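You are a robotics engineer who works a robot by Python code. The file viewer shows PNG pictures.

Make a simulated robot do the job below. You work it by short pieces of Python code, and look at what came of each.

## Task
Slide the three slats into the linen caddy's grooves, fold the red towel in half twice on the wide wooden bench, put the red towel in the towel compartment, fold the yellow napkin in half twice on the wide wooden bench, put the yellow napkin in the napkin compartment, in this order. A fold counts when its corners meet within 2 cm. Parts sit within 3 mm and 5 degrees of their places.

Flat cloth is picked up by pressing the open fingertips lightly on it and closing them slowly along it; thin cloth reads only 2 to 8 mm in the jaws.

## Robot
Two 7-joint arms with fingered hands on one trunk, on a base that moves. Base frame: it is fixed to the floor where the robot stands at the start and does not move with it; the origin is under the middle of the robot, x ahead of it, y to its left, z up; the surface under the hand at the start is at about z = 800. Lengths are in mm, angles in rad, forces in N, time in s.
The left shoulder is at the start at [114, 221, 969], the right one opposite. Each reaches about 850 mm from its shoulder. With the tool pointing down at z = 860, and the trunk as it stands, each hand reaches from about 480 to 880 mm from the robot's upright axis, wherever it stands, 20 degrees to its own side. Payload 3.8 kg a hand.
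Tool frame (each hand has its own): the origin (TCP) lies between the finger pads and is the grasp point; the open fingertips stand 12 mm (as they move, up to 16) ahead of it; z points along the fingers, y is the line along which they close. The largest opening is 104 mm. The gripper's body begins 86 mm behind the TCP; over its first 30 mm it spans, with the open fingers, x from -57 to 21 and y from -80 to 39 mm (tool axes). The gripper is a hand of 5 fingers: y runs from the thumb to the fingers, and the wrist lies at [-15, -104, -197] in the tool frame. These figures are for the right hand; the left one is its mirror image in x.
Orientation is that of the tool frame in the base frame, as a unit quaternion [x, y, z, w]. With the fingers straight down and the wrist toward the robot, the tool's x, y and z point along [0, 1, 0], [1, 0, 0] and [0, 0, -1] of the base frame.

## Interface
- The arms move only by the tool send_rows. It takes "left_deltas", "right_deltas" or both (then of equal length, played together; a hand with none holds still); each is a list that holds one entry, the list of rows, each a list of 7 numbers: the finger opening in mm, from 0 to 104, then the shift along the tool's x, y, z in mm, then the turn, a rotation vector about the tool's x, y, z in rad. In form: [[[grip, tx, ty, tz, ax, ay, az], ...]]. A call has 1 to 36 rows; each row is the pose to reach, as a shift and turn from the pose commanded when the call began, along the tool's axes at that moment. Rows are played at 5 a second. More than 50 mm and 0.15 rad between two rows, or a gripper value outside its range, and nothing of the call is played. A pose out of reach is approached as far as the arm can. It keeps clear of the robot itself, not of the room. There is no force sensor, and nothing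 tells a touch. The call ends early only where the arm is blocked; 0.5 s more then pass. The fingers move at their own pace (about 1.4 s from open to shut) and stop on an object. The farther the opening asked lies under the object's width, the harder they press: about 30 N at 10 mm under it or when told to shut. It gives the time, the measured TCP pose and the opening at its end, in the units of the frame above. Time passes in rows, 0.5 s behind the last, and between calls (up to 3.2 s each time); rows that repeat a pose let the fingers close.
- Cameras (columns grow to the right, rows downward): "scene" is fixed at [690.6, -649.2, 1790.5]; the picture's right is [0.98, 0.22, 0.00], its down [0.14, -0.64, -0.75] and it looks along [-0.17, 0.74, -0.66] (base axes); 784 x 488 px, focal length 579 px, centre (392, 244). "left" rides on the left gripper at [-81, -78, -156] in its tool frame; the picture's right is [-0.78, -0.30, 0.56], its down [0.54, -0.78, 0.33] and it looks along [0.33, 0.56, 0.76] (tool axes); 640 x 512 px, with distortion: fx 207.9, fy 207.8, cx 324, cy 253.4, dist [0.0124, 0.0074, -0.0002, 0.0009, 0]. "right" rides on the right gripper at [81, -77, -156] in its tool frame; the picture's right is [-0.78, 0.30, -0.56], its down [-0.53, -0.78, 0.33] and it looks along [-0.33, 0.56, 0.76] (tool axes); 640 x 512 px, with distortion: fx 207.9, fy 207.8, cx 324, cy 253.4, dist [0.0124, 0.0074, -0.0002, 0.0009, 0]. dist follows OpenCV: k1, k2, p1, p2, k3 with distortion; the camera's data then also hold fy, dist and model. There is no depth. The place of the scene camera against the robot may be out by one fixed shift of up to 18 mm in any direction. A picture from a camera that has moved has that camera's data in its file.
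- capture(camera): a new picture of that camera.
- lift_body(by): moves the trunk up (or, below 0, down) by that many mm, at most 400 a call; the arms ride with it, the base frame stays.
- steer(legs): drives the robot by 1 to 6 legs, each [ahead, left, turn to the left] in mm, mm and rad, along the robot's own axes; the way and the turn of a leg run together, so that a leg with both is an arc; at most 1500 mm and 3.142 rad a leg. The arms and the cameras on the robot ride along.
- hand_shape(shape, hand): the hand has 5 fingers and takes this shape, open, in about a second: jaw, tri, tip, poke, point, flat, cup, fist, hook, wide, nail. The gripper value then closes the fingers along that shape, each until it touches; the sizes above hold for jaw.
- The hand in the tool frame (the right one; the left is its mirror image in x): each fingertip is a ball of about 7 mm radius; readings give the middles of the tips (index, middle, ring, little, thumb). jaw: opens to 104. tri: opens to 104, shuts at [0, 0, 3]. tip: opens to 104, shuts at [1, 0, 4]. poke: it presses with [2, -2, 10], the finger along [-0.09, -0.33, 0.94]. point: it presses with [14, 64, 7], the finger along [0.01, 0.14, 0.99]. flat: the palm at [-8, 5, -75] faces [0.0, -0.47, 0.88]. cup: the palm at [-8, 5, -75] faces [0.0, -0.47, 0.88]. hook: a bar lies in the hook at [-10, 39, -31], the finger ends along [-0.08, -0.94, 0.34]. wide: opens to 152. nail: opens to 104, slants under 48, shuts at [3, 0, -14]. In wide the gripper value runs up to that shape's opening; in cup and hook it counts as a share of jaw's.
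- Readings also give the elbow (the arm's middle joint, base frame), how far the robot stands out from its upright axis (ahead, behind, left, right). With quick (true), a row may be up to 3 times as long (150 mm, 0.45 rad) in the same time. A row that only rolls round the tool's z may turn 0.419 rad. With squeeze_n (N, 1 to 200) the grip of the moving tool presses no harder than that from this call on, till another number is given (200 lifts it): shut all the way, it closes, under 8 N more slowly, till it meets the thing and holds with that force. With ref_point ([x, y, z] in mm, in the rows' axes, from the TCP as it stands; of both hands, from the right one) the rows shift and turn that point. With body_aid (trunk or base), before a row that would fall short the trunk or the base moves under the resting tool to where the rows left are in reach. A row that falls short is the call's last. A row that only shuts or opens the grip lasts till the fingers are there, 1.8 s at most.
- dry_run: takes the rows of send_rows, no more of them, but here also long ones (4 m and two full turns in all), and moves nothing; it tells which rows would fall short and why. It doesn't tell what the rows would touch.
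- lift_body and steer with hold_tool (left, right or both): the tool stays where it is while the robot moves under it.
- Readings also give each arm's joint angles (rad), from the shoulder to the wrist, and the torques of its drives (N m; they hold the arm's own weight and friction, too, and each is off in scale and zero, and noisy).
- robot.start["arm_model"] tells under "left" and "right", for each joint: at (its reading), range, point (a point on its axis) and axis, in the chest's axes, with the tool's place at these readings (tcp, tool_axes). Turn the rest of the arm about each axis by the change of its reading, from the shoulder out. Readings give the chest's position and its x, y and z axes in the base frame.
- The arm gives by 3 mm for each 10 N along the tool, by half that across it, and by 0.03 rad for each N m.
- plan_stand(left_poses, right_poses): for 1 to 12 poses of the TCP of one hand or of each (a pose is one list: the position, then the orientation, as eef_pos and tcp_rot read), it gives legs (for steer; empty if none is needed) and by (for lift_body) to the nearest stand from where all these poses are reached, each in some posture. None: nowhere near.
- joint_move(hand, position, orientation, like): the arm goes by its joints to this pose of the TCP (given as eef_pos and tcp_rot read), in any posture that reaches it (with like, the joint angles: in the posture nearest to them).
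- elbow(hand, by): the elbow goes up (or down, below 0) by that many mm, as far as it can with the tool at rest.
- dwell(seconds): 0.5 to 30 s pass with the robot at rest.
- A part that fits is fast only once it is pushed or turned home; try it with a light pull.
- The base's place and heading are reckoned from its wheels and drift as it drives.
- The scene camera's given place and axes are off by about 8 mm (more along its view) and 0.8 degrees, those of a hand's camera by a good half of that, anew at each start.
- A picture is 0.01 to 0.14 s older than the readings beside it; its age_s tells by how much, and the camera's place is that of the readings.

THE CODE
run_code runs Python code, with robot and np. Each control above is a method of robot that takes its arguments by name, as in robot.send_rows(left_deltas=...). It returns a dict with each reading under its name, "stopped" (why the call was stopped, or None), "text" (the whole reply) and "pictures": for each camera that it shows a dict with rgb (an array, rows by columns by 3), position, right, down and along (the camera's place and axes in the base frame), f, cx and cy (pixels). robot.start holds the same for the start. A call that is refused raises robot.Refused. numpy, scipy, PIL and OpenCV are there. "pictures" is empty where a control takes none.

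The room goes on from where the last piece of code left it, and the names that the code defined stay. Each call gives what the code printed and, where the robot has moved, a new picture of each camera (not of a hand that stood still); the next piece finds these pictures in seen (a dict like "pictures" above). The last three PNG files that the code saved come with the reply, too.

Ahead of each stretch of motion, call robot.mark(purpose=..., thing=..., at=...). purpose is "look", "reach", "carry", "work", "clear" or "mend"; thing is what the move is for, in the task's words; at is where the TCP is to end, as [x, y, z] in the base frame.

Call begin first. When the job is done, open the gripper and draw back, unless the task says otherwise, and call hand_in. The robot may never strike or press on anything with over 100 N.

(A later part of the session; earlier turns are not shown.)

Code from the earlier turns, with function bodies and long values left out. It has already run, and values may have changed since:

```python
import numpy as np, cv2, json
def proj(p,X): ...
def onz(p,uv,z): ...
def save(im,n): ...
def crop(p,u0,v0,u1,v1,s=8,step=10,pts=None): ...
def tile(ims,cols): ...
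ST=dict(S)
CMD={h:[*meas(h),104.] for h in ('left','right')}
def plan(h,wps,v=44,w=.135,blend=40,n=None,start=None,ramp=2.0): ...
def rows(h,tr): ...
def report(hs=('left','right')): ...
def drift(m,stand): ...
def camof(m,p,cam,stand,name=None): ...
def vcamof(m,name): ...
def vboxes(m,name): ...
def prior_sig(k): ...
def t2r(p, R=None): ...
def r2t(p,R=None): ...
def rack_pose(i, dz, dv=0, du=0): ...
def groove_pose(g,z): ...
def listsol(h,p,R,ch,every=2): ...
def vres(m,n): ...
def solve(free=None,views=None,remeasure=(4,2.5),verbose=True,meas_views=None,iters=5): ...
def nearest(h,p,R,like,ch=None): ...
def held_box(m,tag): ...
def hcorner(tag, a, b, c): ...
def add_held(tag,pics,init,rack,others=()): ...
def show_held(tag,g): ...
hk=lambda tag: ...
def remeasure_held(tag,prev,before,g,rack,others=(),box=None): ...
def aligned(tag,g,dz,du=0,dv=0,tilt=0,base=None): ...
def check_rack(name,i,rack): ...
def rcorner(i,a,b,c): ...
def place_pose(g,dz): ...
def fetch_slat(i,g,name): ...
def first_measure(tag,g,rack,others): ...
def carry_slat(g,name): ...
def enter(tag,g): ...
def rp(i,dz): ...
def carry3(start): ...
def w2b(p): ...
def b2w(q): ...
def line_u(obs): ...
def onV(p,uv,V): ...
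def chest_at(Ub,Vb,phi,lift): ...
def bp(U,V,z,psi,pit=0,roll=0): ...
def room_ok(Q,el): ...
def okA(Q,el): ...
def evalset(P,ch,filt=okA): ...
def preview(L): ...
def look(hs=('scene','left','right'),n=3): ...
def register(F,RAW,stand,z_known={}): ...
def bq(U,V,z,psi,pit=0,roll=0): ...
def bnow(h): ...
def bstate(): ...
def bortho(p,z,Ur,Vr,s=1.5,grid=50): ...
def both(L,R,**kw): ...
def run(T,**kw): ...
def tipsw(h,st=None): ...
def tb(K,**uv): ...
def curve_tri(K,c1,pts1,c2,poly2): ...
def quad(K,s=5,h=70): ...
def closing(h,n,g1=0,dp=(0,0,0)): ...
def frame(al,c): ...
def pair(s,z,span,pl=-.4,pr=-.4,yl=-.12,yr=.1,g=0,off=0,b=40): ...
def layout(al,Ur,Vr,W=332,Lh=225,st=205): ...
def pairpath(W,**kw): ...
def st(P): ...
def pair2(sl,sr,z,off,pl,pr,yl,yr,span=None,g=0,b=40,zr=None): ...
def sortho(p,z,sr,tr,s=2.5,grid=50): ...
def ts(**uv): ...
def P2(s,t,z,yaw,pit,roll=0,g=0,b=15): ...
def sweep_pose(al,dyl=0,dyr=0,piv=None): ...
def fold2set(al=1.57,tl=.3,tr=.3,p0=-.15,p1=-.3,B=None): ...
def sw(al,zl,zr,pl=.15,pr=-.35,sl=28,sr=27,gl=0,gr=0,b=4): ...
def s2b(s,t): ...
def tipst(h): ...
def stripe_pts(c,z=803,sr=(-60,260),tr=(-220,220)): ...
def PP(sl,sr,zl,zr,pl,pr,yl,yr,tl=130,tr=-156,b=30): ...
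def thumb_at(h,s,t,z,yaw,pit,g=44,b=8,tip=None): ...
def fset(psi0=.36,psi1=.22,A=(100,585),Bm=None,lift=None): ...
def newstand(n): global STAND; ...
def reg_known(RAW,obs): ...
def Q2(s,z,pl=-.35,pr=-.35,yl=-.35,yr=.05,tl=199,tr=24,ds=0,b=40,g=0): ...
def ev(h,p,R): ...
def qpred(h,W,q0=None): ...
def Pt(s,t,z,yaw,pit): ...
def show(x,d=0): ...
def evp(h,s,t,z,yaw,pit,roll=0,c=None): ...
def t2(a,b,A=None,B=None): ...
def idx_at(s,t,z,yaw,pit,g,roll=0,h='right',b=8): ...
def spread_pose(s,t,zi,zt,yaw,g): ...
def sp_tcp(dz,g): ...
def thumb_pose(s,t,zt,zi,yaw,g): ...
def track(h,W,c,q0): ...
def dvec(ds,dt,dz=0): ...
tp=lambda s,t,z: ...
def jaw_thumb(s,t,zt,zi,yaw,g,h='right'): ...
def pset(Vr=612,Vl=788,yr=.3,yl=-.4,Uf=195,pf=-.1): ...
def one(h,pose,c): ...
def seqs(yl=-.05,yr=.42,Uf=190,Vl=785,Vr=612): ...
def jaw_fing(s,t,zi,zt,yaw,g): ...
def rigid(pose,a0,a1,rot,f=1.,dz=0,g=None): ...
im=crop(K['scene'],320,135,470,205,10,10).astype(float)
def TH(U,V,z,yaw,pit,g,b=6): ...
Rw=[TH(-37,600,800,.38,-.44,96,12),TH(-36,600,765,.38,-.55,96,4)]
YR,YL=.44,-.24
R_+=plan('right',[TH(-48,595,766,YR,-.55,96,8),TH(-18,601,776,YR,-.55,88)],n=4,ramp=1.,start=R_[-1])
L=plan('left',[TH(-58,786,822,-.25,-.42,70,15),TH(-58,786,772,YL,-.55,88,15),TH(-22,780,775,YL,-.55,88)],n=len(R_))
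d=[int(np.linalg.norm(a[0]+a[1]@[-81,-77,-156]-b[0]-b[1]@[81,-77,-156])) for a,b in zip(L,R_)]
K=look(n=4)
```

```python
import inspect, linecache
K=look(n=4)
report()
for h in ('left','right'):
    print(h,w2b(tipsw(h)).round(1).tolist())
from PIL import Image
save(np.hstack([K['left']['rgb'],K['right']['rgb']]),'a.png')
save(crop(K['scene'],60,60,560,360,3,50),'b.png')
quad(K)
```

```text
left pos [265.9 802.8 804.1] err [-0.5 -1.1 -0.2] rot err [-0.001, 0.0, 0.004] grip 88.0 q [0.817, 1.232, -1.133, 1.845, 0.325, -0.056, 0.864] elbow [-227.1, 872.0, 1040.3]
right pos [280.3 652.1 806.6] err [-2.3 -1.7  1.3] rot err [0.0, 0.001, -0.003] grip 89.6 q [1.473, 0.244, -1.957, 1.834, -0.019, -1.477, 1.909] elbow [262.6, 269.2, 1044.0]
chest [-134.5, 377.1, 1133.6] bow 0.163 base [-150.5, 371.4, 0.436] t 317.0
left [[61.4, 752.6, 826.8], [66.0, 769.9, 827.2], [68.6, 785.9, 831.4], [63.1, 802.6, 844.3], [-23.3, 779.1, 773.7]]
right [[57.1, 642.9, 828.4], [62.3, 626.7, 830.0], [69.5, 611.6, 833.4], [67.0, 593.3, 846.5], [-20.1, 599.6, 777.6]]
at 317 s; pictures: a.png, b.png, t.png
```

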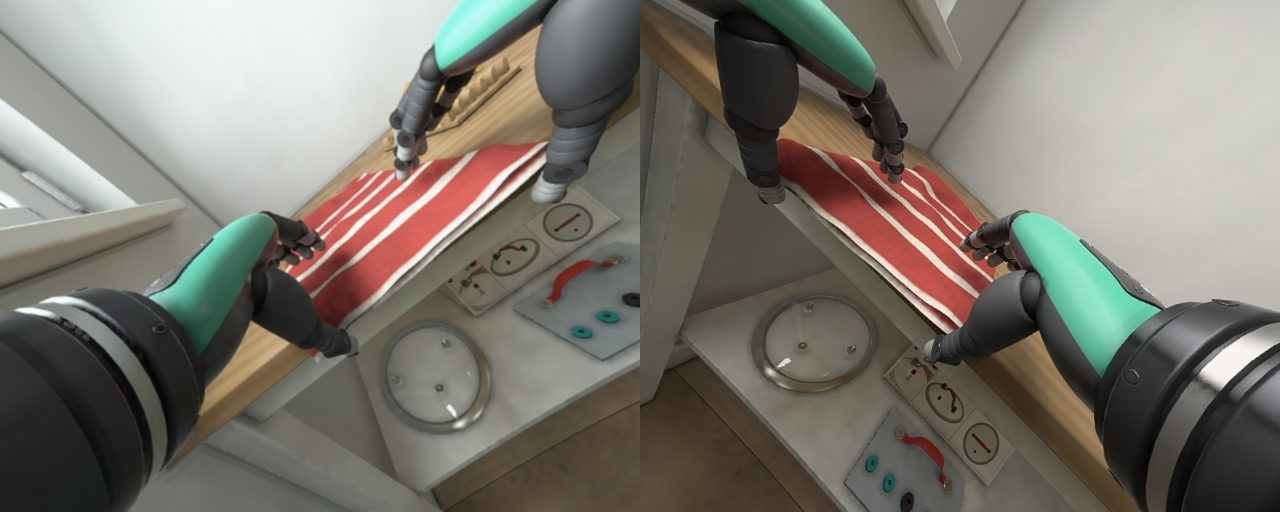

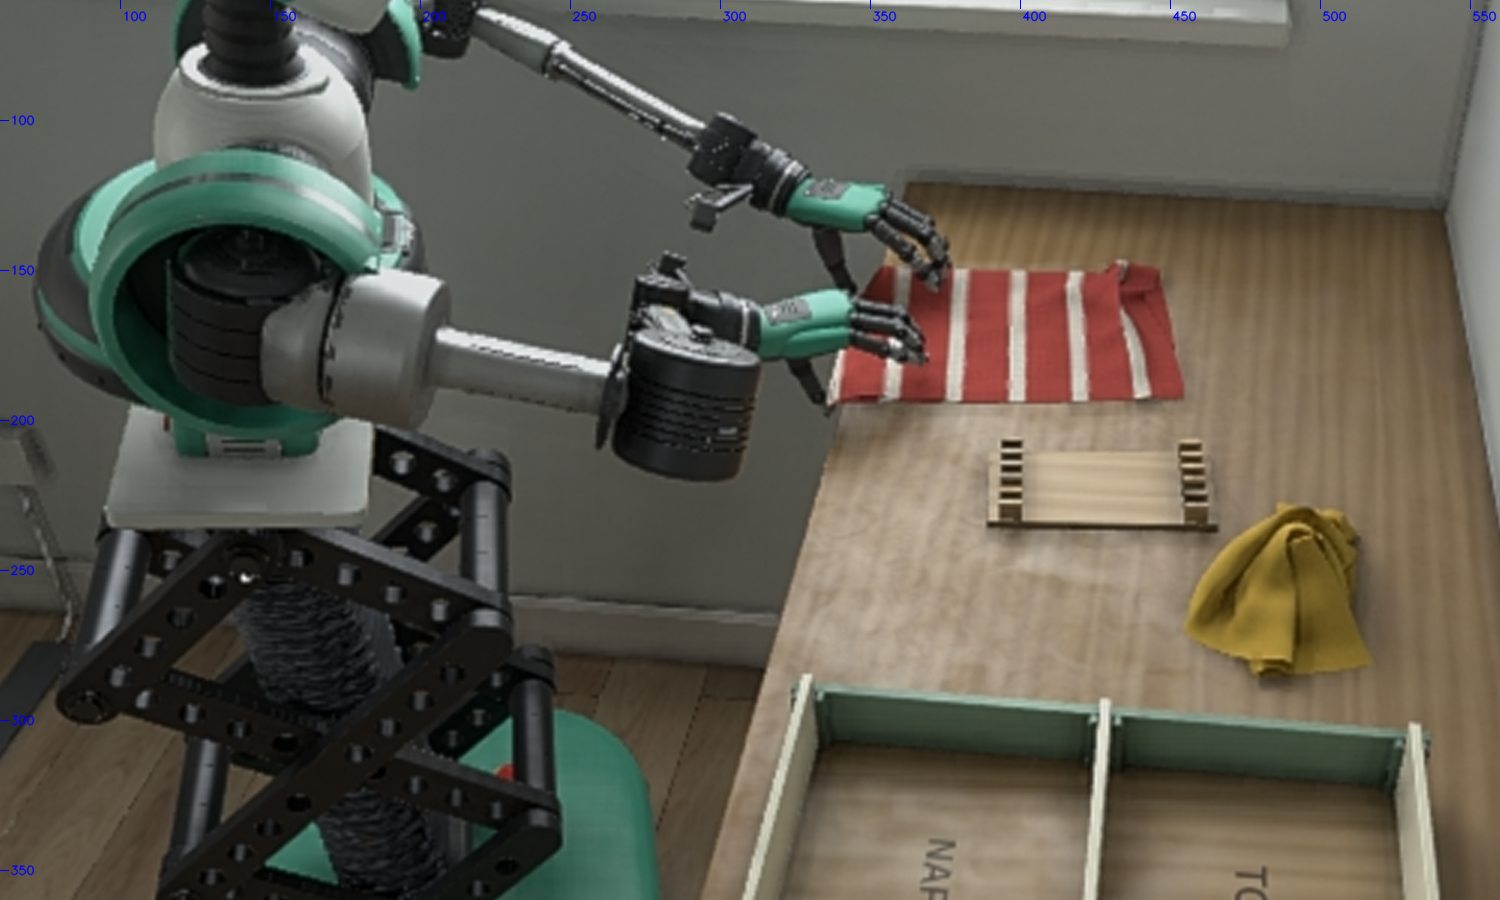

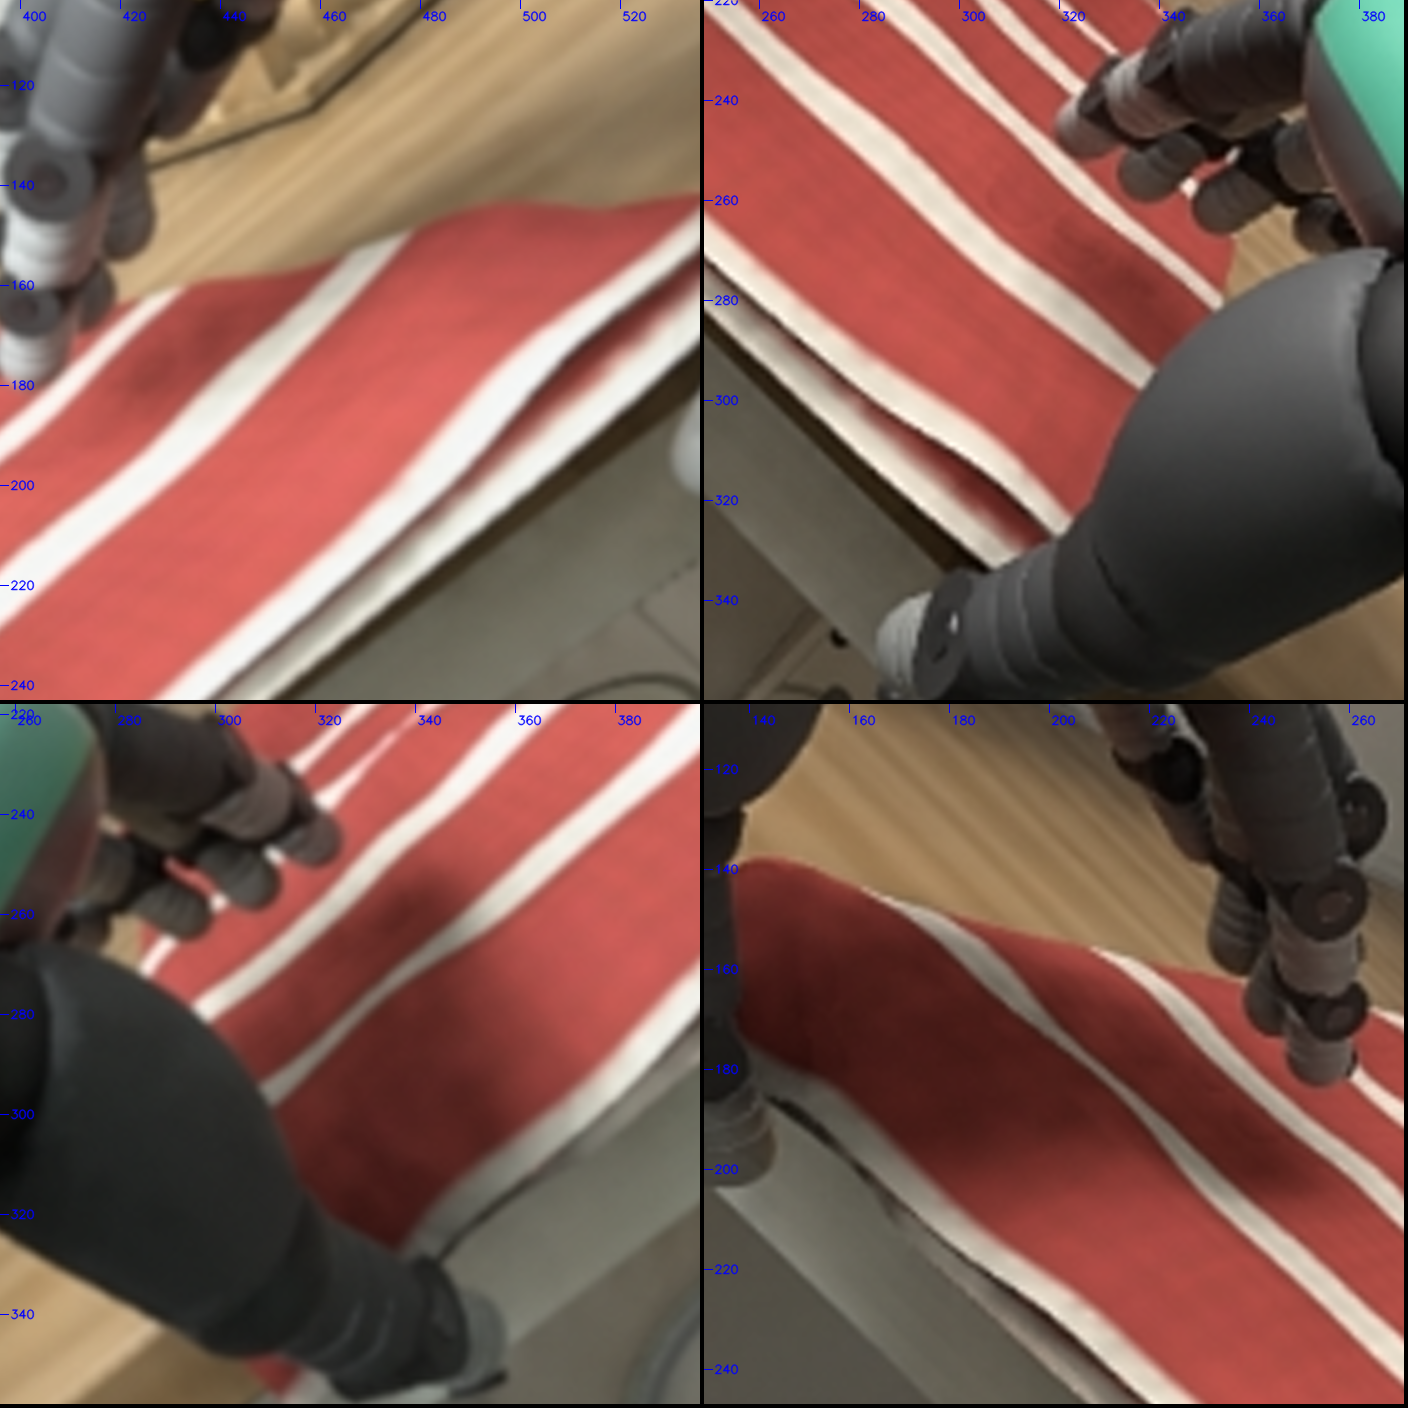

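```python
ims=[crop(K['left'],290,300,380,390,8,10),crop(K['right'],90,130,180,220,8,10),crop(K['left'],500,125,590,215,8,10),crop(K['right'],265,290,355,380,8,10)]
save(tile(ims,2),'t.png')
save(crop(K['scene'],315,135,385,205,14,10),'b.png')
for h in ('left','right'):
    T=tipsw(h)
    for c in K: print(h,c,proj(K[c],T[4]).round(1))
for h in ('left','right'): print(h,w2b(K[h]['position']).round(0))
```

```text
left scene [346.3 163. ]
left left [349.5 347.2]
left right [131.9 193.3]
right scene [336.9 196.1]
right left [551.4 189.1]
right right [296.8 349.9]
left [-148.  727.  897.]
right [-146.  626.  897.]
at 317 s; pictures: t.png, b.png
```

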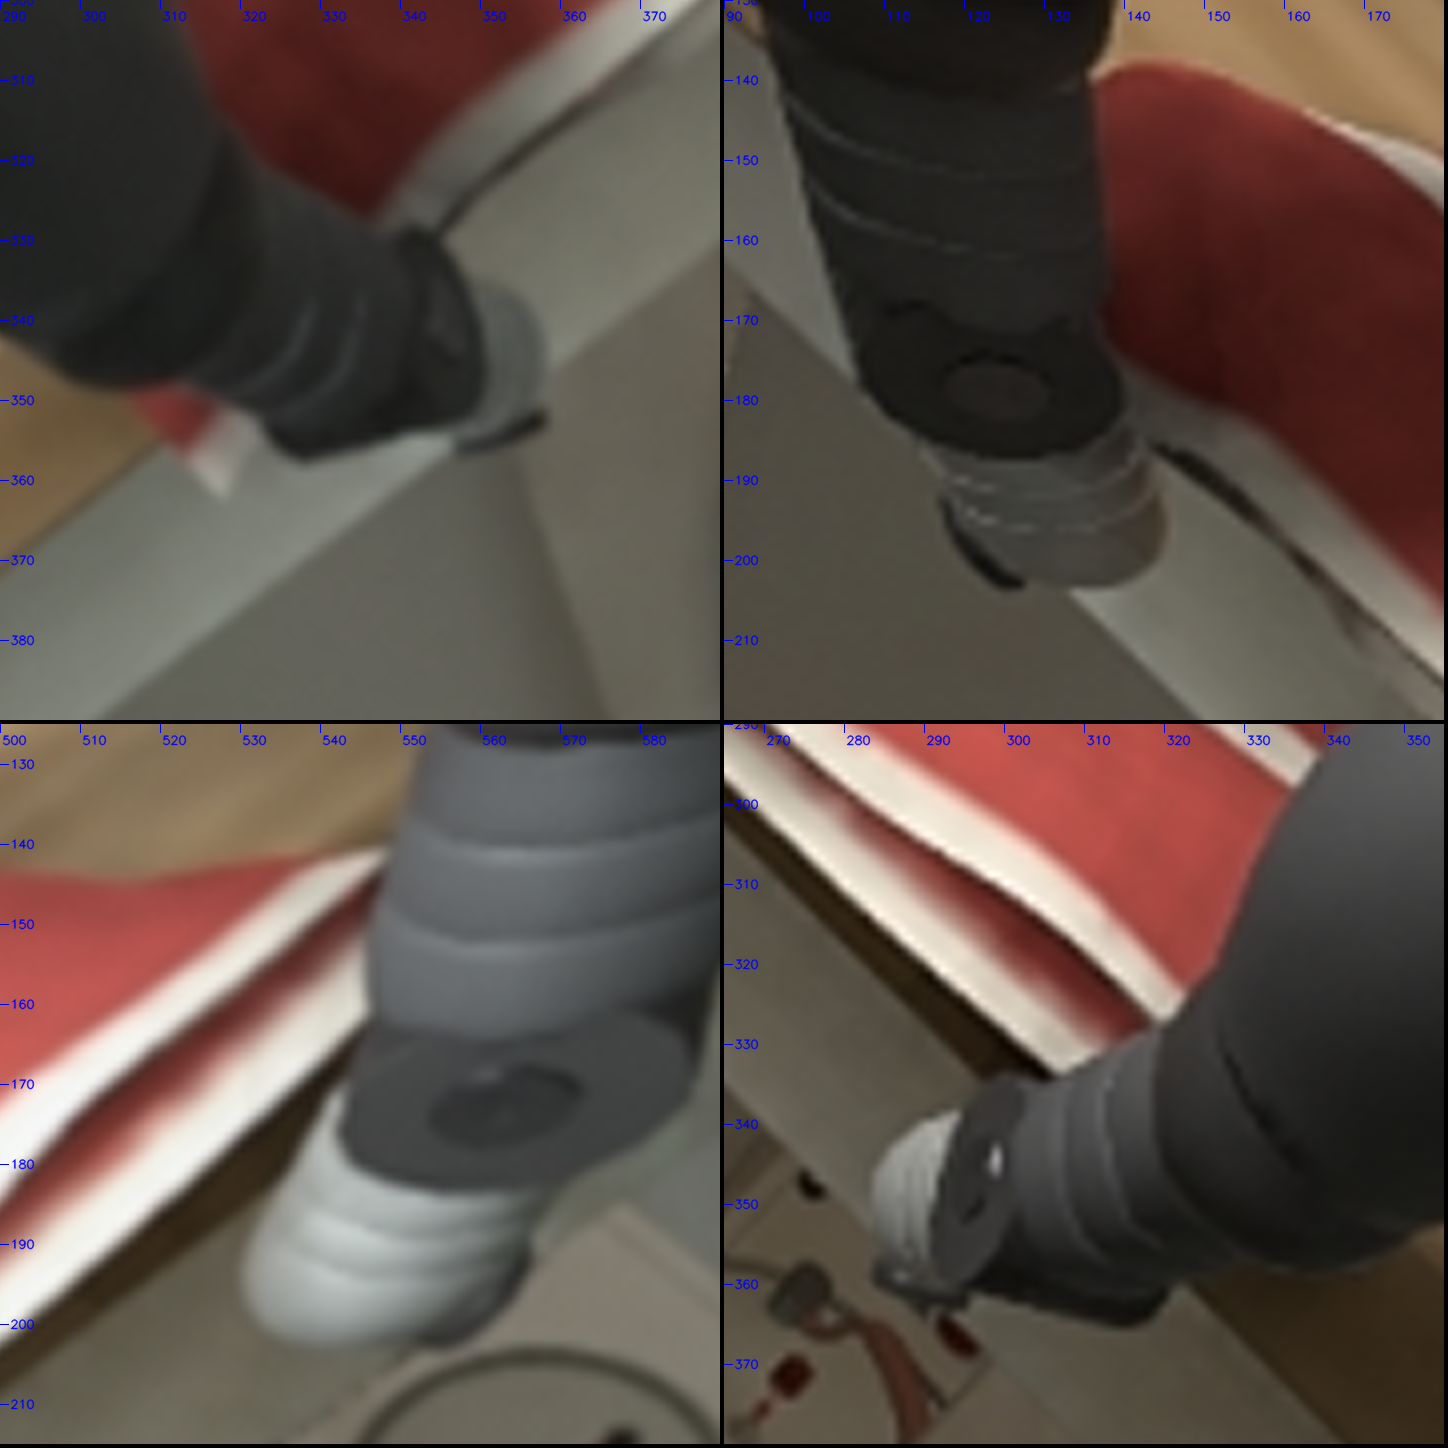

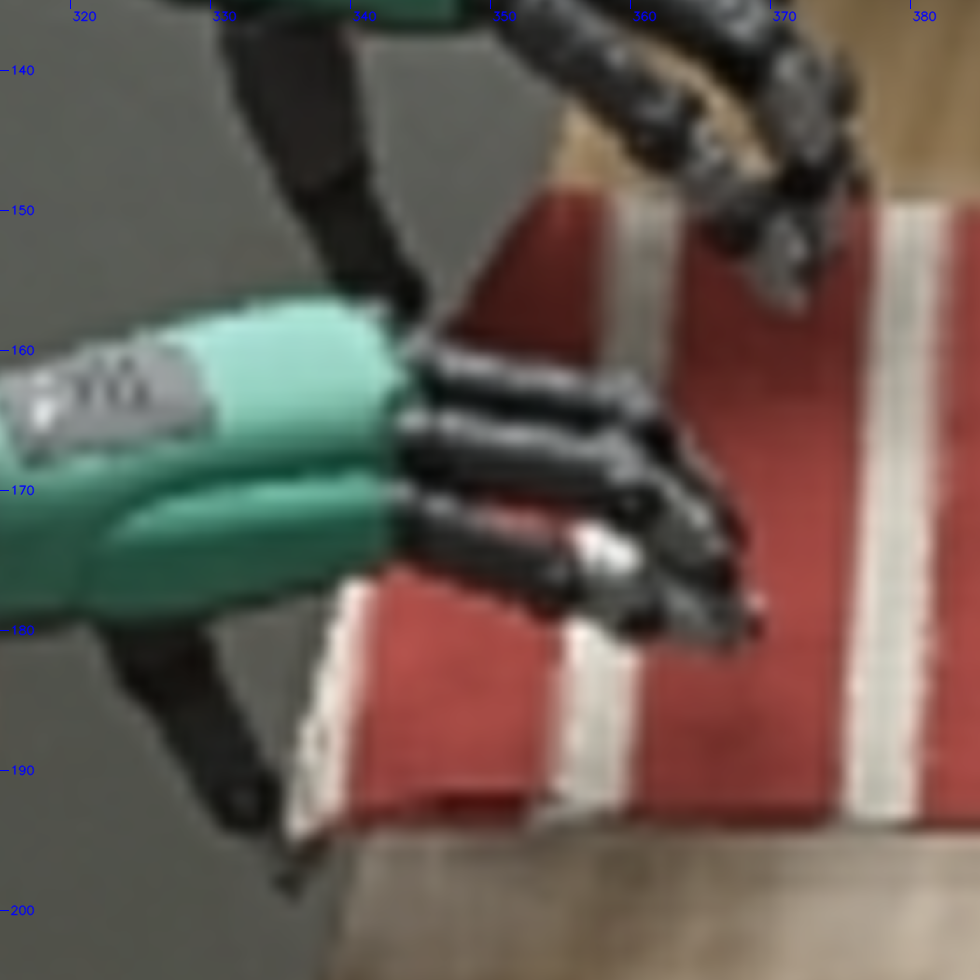

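```python
def rayb(c,uv,zs):
    return [w2b(onz(K[c],uv,z)).round(0).tolist() for z in zs]
zs=(805,795,785,775,765)
for nm,c,uv in [('corner','left',(317,362)),('edge','left',(346,323)),('edge','left',(360,312)),('edge','left',(375,302)),('edge','right',(143,184)),('edge','right',(152,189)),('edge','right',(165,201)),('edge','right',(178,213)),('bot','right',(306,333)),('top','right',(319,327)),('bot','left',(545,162)),('top','left',(547,143)),('sc','scene',(335.5,195)),('sc','scene',(339.5,177)),('sc','scene',(346,159)),('sc','scene',(354,149))]:
    print(nm,c,uv,rayb(c,uv,zs))
```

```text
corner left (317, 362) [[-49.0, 790.0, 805.0], [-38.0, 797.0, 795.0], [-27.0, 804.0, 785.0], [-16.0, 811.0, 775.0], [-5.0, 818.0, 765.0]]
edge left (346, 323) [[-36.0, 763.0, 805.0], [-24.0, 767.0, 795.0], [-12.0, 770.0, 785.0], [0.0, 774.0, 775.0], [12.0, 778.0, 765.0]]
edge left (360, 312) [[-36.0, 750.0, 805.0], [-24.0, 753.0, 795.0], [-12.0, 756.0, 785.0], [1.0, 758.0, 775.0], [13.0, 761.0, 765.0]]
edge left (375, 302) [[-37.0, 738.0, 805.0], [-25.0, 740.0, 795.0], [-13.0, 741.0, 785.0], [-1.0, 742.0, 775.0], [11.0, 743.0, 765.0]]
edge right (143, 184) [[-42.0, 750.0, 805.0], [-31.0, 764.0, 795.0], [-20.0, 777.0, 785.0], [-9.0, 791.0, 775.0], [3.0, 804.0, 765.0]]
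edge right (152, 189) [[-40.0, 746.0, 805.0], [-28.0, 759.0, 795.0], [-17.0, 772.0, 785.0], [-5.0, 785.0, 775.0], [6.0, 798.0, 765.0]]
edge right (165, 201) [[-39.0, 734.0, 805.0], [-28.0, 746.0, 795.0], [-16.0, 758.0, 785.0], [-5.0, 770.0, 775.0], [7.0, 781.0, 765.0]]
edge right (178, 213) [[-39.0, 723.0, 805.0], [-27.0, 733.0, 795.0], [-15.0, 744.0, 785.0], [-4.0, 754.0, 775.0], [8.0, 765.0, 765.0]]
bot right (306, 333) [[-33.0, 606.0, 805.0], [-20.0, 604.0, 795.0], [-8.0, 602.0, 785.0], [4.0, 600.0, 775.0], [16.0, 598.0, 765.0]]
top right (319, 327) [[-18.0, 601.0, 805.0], [-4.0, 598.0, 795.0], [10.0, 595.0, 785.0], [23.0, 593.0, 775.0], [37.0, 590.0, 765.0]]
bot left (545, 162) [[-29.0, 607.0, 805.0], [-16.0, 594.0, 795.0], [-3.0, 581.0, 785.0], [10.0, 568.0, 775.0], [23.0, 555.0, 765.0]]
top left (547, 143) [[-14.0, 588.0, 805.0], [0.0, 573.0, 795.0], [15.0, 558.0, 785.0], [29.0, 543.0, 775.0], [44.0, 528.0, 765.0]]
sc scene (335.5, 195) [[-17.0, 568.0, 805.0], [-20.0, 581.0, 795.0], [-23.0, 595.0, 785.0], [-26.0, 608.0, 775.0], [-29.0, 621.0, 765.0]]
sc scene (339.5, 177) [[-21.0, 657.0, 805.0], [-24.0, 671.0, 795.0], [-27.0, 685.0, 785.0], [-30.0, 699.0, 775.0], [-34.0, 714.0, 765.0]]
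sc scene (346, 159) [[-18.0, 754.0, 805.0], [-21.0, 769.0, 795.0], [-24.0, 784.0, 785.0], [-28.0, 799.0, 775.0], [-31.0, 815.0, 765.0]]
sc scene (354, 149) [[-3.0, 813.0, 805.0], [-6.0, 829.0, 795.0], [-9.0, 845.0, 785.0], [-12.0, 860.0, 775.0], [-15.0, 876.0, 765.0]]
at 317 s; pictures: none, as the robot has not moved
```

```python
robot.mark(purpose='work',thing='red towel',at=[295,720,820])
def thpath(keys,ns):
    out=[]
    for a,b,n in zip(keys[:-1],keys[1:],ns):
        for i in range(n):
            x=np.array(a,float)+(np.array(b,float)-np.array(a,float))*(i+1)/n
            out.append(TH(*x)[:3])
    return out
def thcmd(h):
    p,R,g=CMD[h];return w2b(r2t(p+R@np.array([0,-g/2-7.4,2.8]))).round(1)
print(thcmd('left'),thcmd('right'))
l0=thcmd('left');r0=thcmd('right')
KL=[(*l0,-.24,-.55,88),(-22,779,776,-.24,-.55,82),(-22,779,790,-.24,-.55,66),(-16,778,805,-.24,-.55,46)]
KR=[(*r0,.44,-.55,88),(-16,601,774,.44,-.55,82),(-14,602,790,.44,-.55,66),(-9,603,805,.44,-.55,46)]
T=dict(left=thpath(KL,[2,4,4]),right=thpath(KR,[2,4,4]))
print(qpred('left',T['left'][-1:]),qpred('right',T['right'][-1:]))
run(T)
K=look(n=3)
for h in ('left','right'): print(h,w2b(tipsw(h)).round(1).tolist())
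def thv(K,h=45,s=8):
    ims=[]
    for hh in ('left','right'):
        for c in (hh,'right' if hh=='left' else 'left'):
            u=proj(K[c],tipsw(hh)[4]);u=np.nan_to_num(u,nan=300).clip(-50,700).astype(int)
            ims.append(crop(K[c],u[0]-h,u[1]-h-12,u[0]+h,u[1]+h-12,s,10))
    save(tile(ims,2),'t.png')
thv(K,60,6)
save(crop(K['scene'],315,125,395,205,12,10),'b.png')
```

```text
[-22. 780. 775.] [-18. 601. 776.]
[(array([ 0.86,  1.3 , -1.16,  1.9 ,  0.41, -0.05,  0.82]), array([-477.,  891., 1056.]))] [(array([ 1.48,  0.27, -1.92,  1.89, -0.01, -1.5 ,  1.87]), array([ -34.,  231., 1045.]))]
left pos [255.9 804.4 821. ] err [ 1.1 -0.6 -2.3] rot err [-0.001, 0.003, 0.004] grip 45.4 q [0.841, 1.299, -1.143, 1.909, 0.353, -0.063, 0.871] elbow [-240.1, 875.3, 1053.8]
right pos [275.6 647.5 824.9] err [-0.4 -0.   1.6] rot err [0.002, 0.001, -0.001] grip 42.6 q [1.489, 0.267, -1.929, 1.901, -0.002, -1.513, 1.88] elbow [267.9, 265.5, 1049.7]
chest [-134.4, 377.2, 1133.6] bow 0.163 base [-150.5, 371.4, 0.436] t 319.4
left [[34.8, 759.0, 833.3], [38.4, 775.7, 832.7], [40.3, 792.5, 836.4], [39.9, 807.3, 848.4], [-15.3, 777.5, 803.3]]
right [[32.9, 629.9, 837.0], [42.6, 615.7, 837.1], [45.6, 597.9, 838.9], [48.1, 583.1, 850.8], [-6.0, 604.3, 808.6]]
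at 320 s; pictures: scene, right, left, t.png, b.png
```

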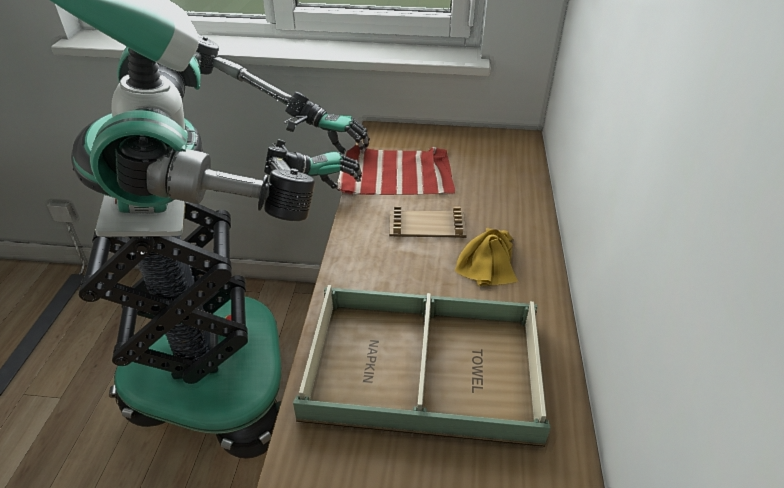

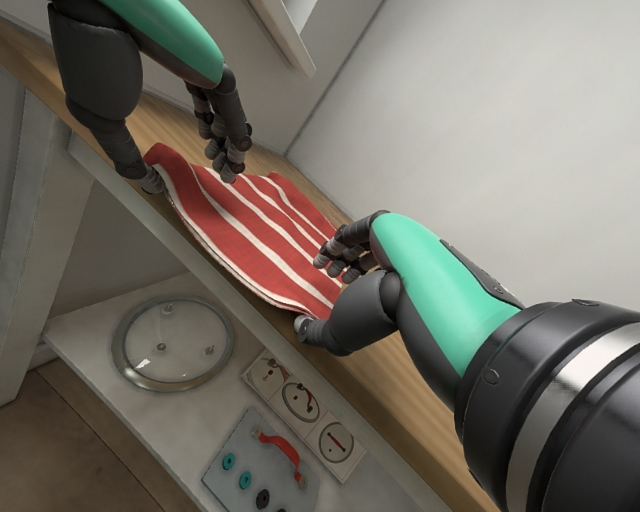

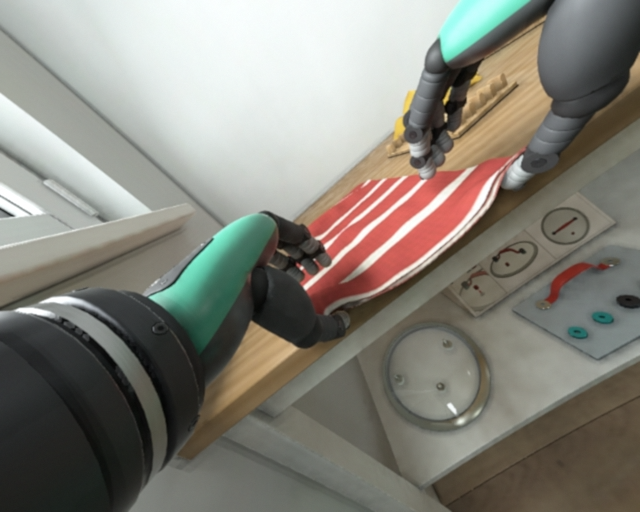

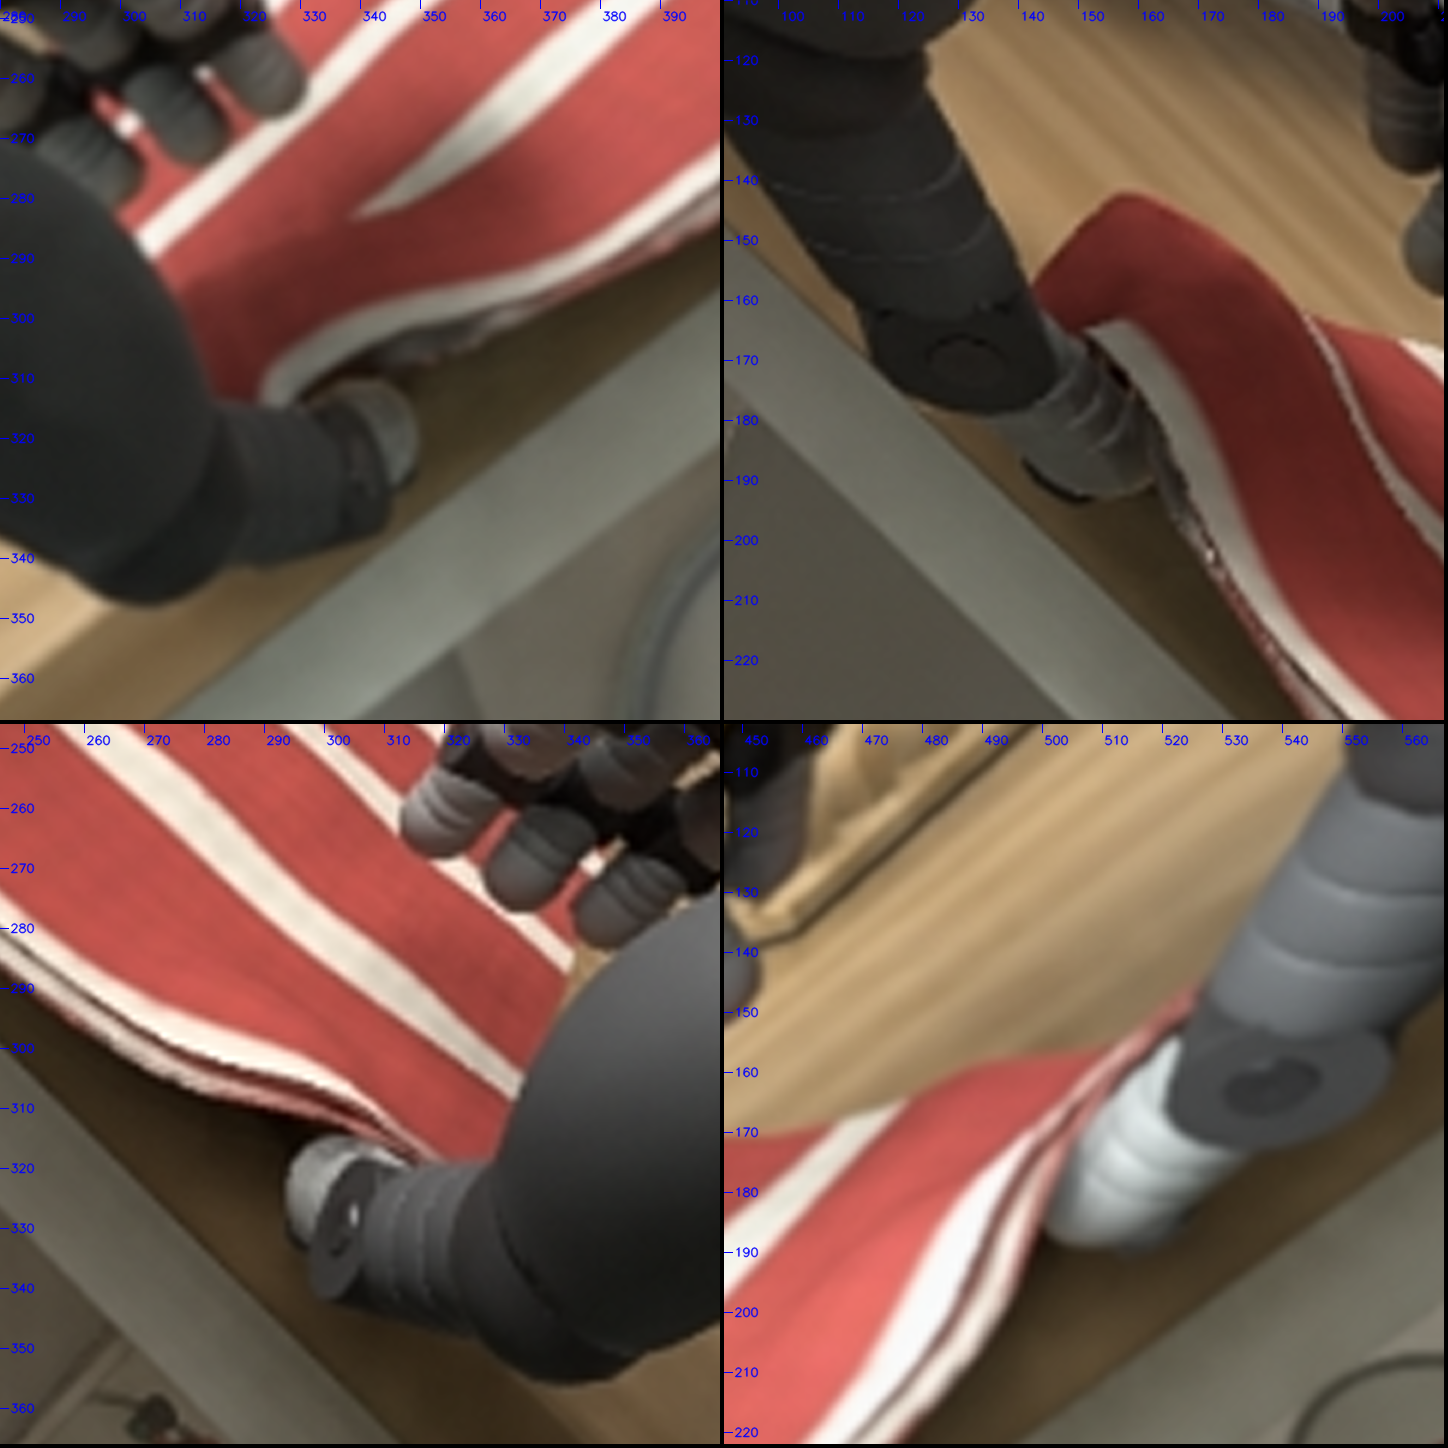

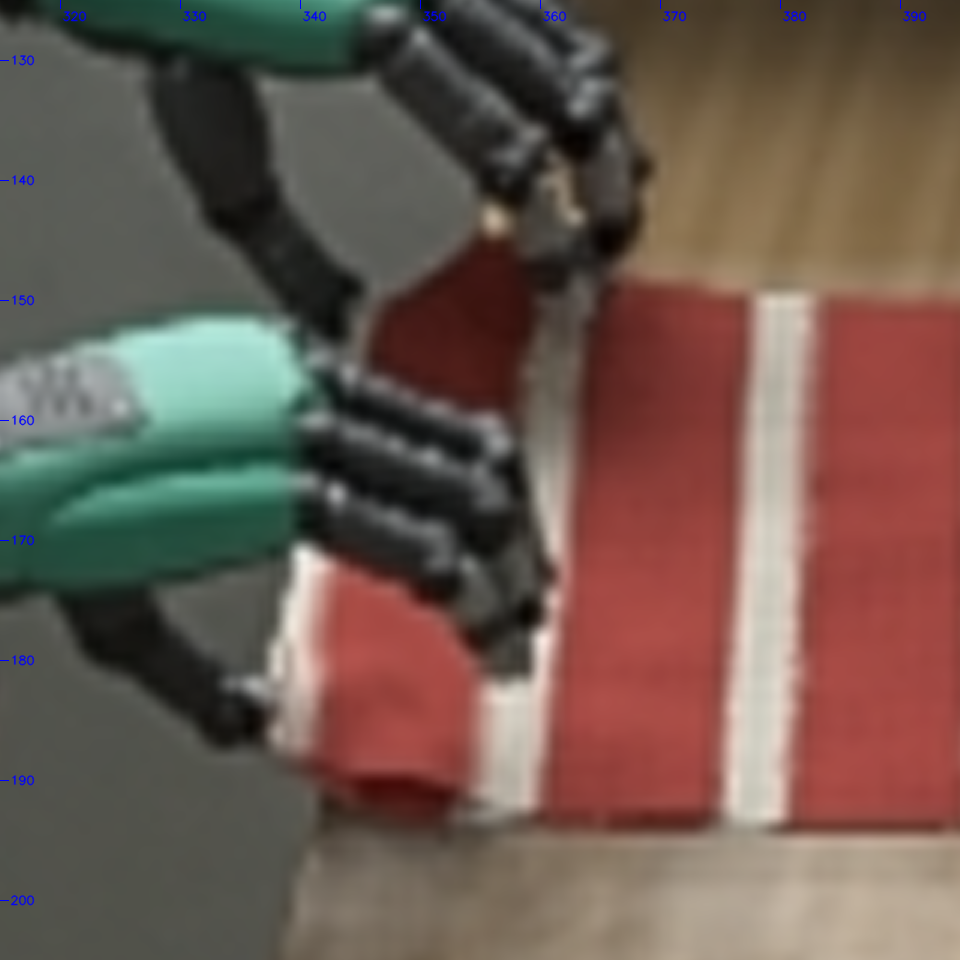

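```python
print('crest',tb(K,scene=(356,144),right=(158,142)))
zs=(835,825,815,805)
for nm,c,uv in [('edgeL','left',(326,314)),('edgeL','left',(335,307)),('edgeL','right',(152,166)),('edgeL','right',(160,175)),('hump','left',(338,283)),('hump','right',(194,185)),('edgeR','right',(313,317)),('edgeR','left',(520,154)),('cornerR','left',(526,146)),('cornerR','scene',(337.5,187))]:
    print(nm,c,uv,rayb(c,uv,zs))
print('cornerR',tb(K,scene=(337.5,187),left=(526,146)))
print('edgeL',tb(K,left=(328,312),right=(153,166)))
for h in ('left','right'): print(h,w2b(K[h]['position']).round(0))
```

```text
crest (array([  4.5, 810.7, 824.1]), [[0.0, 0.2], [-0.1, -0.9]])
edgeL left (326, 314) [[-42.0, 773.0, 835.0], [-27.0, 778.0, 825.0], [-13.0, 784.0, 815.0], [2.0, 789.0, 805.0]]
edgeL left (335, 307) [[-42.0, 765.0, 835.0], [-27.0, 769.0, 825.0], [-13.0, 774.0, 815.0], [2.0, 778.0, 805.0]]
edgeL right (152, 166) [[-42.0, 751.0, 835.0], [-29.0, 767.0, 825.0], [-15.0, 783.0, 815.0], [-2.0, 799.0, 805.0]]
edgeL right (160, 175) [[-43.0, 742.0, 835.0], [-30.0, 757.0, 825.0], [-16.0, 772.0, 815.0], [-3.0, 787.0, 805.0]]
hump left (338, 283) [[-19.0, 756.0, 835.0], [-2.0, 760.0, 825.0], [15.0, 763.0, 815.0], [33.0, 766.0, 805.0]]
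hump right (194, 185) [[-23.0, 736.0, 835.0], [-7.0, 750.0, 825.0], [9.0, 764.0, 815.0], [24.0, 778.0, 805.0]]
edgeR right (313, 317) [[-36.0, 605.0, 835.0], [-21.0, 603.0, 825.0], [-7.0, 601.0, 815.0], [7.0, 600.0, 805.0]]
edgeR left (520, 154) [[-35.0, 618.0, 835.0], [-19.0, 604.0, 825.0], [-4.0, 590.0, 815.0], [11.0, 575.0, 805.0]]
cornerR left (526, 146) [[-32.0, 610.0, 835.0], [-16.0, 595.0, 825.0], [-0.0, 581.0, 815.0], [15.0, 566.0, 805.0]]
cornerR scene (337.5, 187) [[-9.0, 565.0, 835.0], [-12.0, 579.0, 825.0], [-15.0, 593.0, 815.0], [-18.0, 607.0, 805.0]]
cornerR (array([-11.8, 588.5, 820.1]), [[0.7, -0.5], [4.7, -0.3]])
edgeL (array([-17.4, 779.7, 817.9]), [[0.4, 0.5], [0.5, -0.4]])
left [-158.  730.  915.]
right [-152.  620.  917.]
at 320 s; pictures: none, as the robot has not moved
```

```python
KL=[(-16,778,805,-.24,-.55,46),(-15,778,813,-.24,-.55,24),(-15,778,816,-.24,-.55,0)]
KR=[(-9,603,805,.44,-.55,46),(-8,603,808,.44,-.55,24),(-8,603,812,.44,-.55,0)]
T=dict(left=thpath(KL,[3,5]),right=thpath(KR,[3,5]))
print(qpred('left',T['left'][-1:]),qpred('right',T['right'][-1:]))
run(T)
K=look(n=3)
for h in ('left','right'): print(h,w2b(tipsw(h)).round(1).tolist())
thv(K,60,6)
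save(crop(K['scene'],315,125,395,205,12,10),'b.png')
```

```text
[(array([ 0.66,  1.34, -0.97,  1.94,  0.68, -0.04,  0.52]), array([-496.,  889., 1056.]))] [(array([ 1.5 ,  0.26, -1.97,  1.94, -0.  , -1.55,  1.92]), array([ -33.,  235., 1049.]))]
left pos [236.5 807.8 822.5] err [ 0.1 -0.   0.2] rot err [-0.001, 0.0, 0.004] grip 0.1 q [0.681, 1.351, -1.0, 1.953, 0.311, -0.042, 0.899] elbow [-255.8, 872.9, 1057.3]
right pos [257.4 637.8 819.3] err [-2.8  0.3  1. ] rot err [0.001, -0.001, -0.001] grip 0.3 q [1.48, 0.265, -1.957, 1.946, -0.021, -1.566, 1.904] elbow [270.6, 264.9, 1045.2]
chest [-134.5, 377.2, 1133.4] bow 0.163 base [-150.5, 371.4, 0.436] t 321.7
left [[-6.0, 769.0, 819.6], [-1.1, 785.8, 820.9], [-2.2, 804.0, 823.4], [-3.3, 819.1, 834.7], [-18.1, 779.0, 812.8]]
right [[-5.2, 612.7, 817.3], [4.9, 598.8, 817.0], [8.6, 581.3, 820.3], [9.6, 566.9, 831.6], [-12.5, 603.3, 810.8]]
at 322 s; pictures: scene, right, left, t.png, b.png
```

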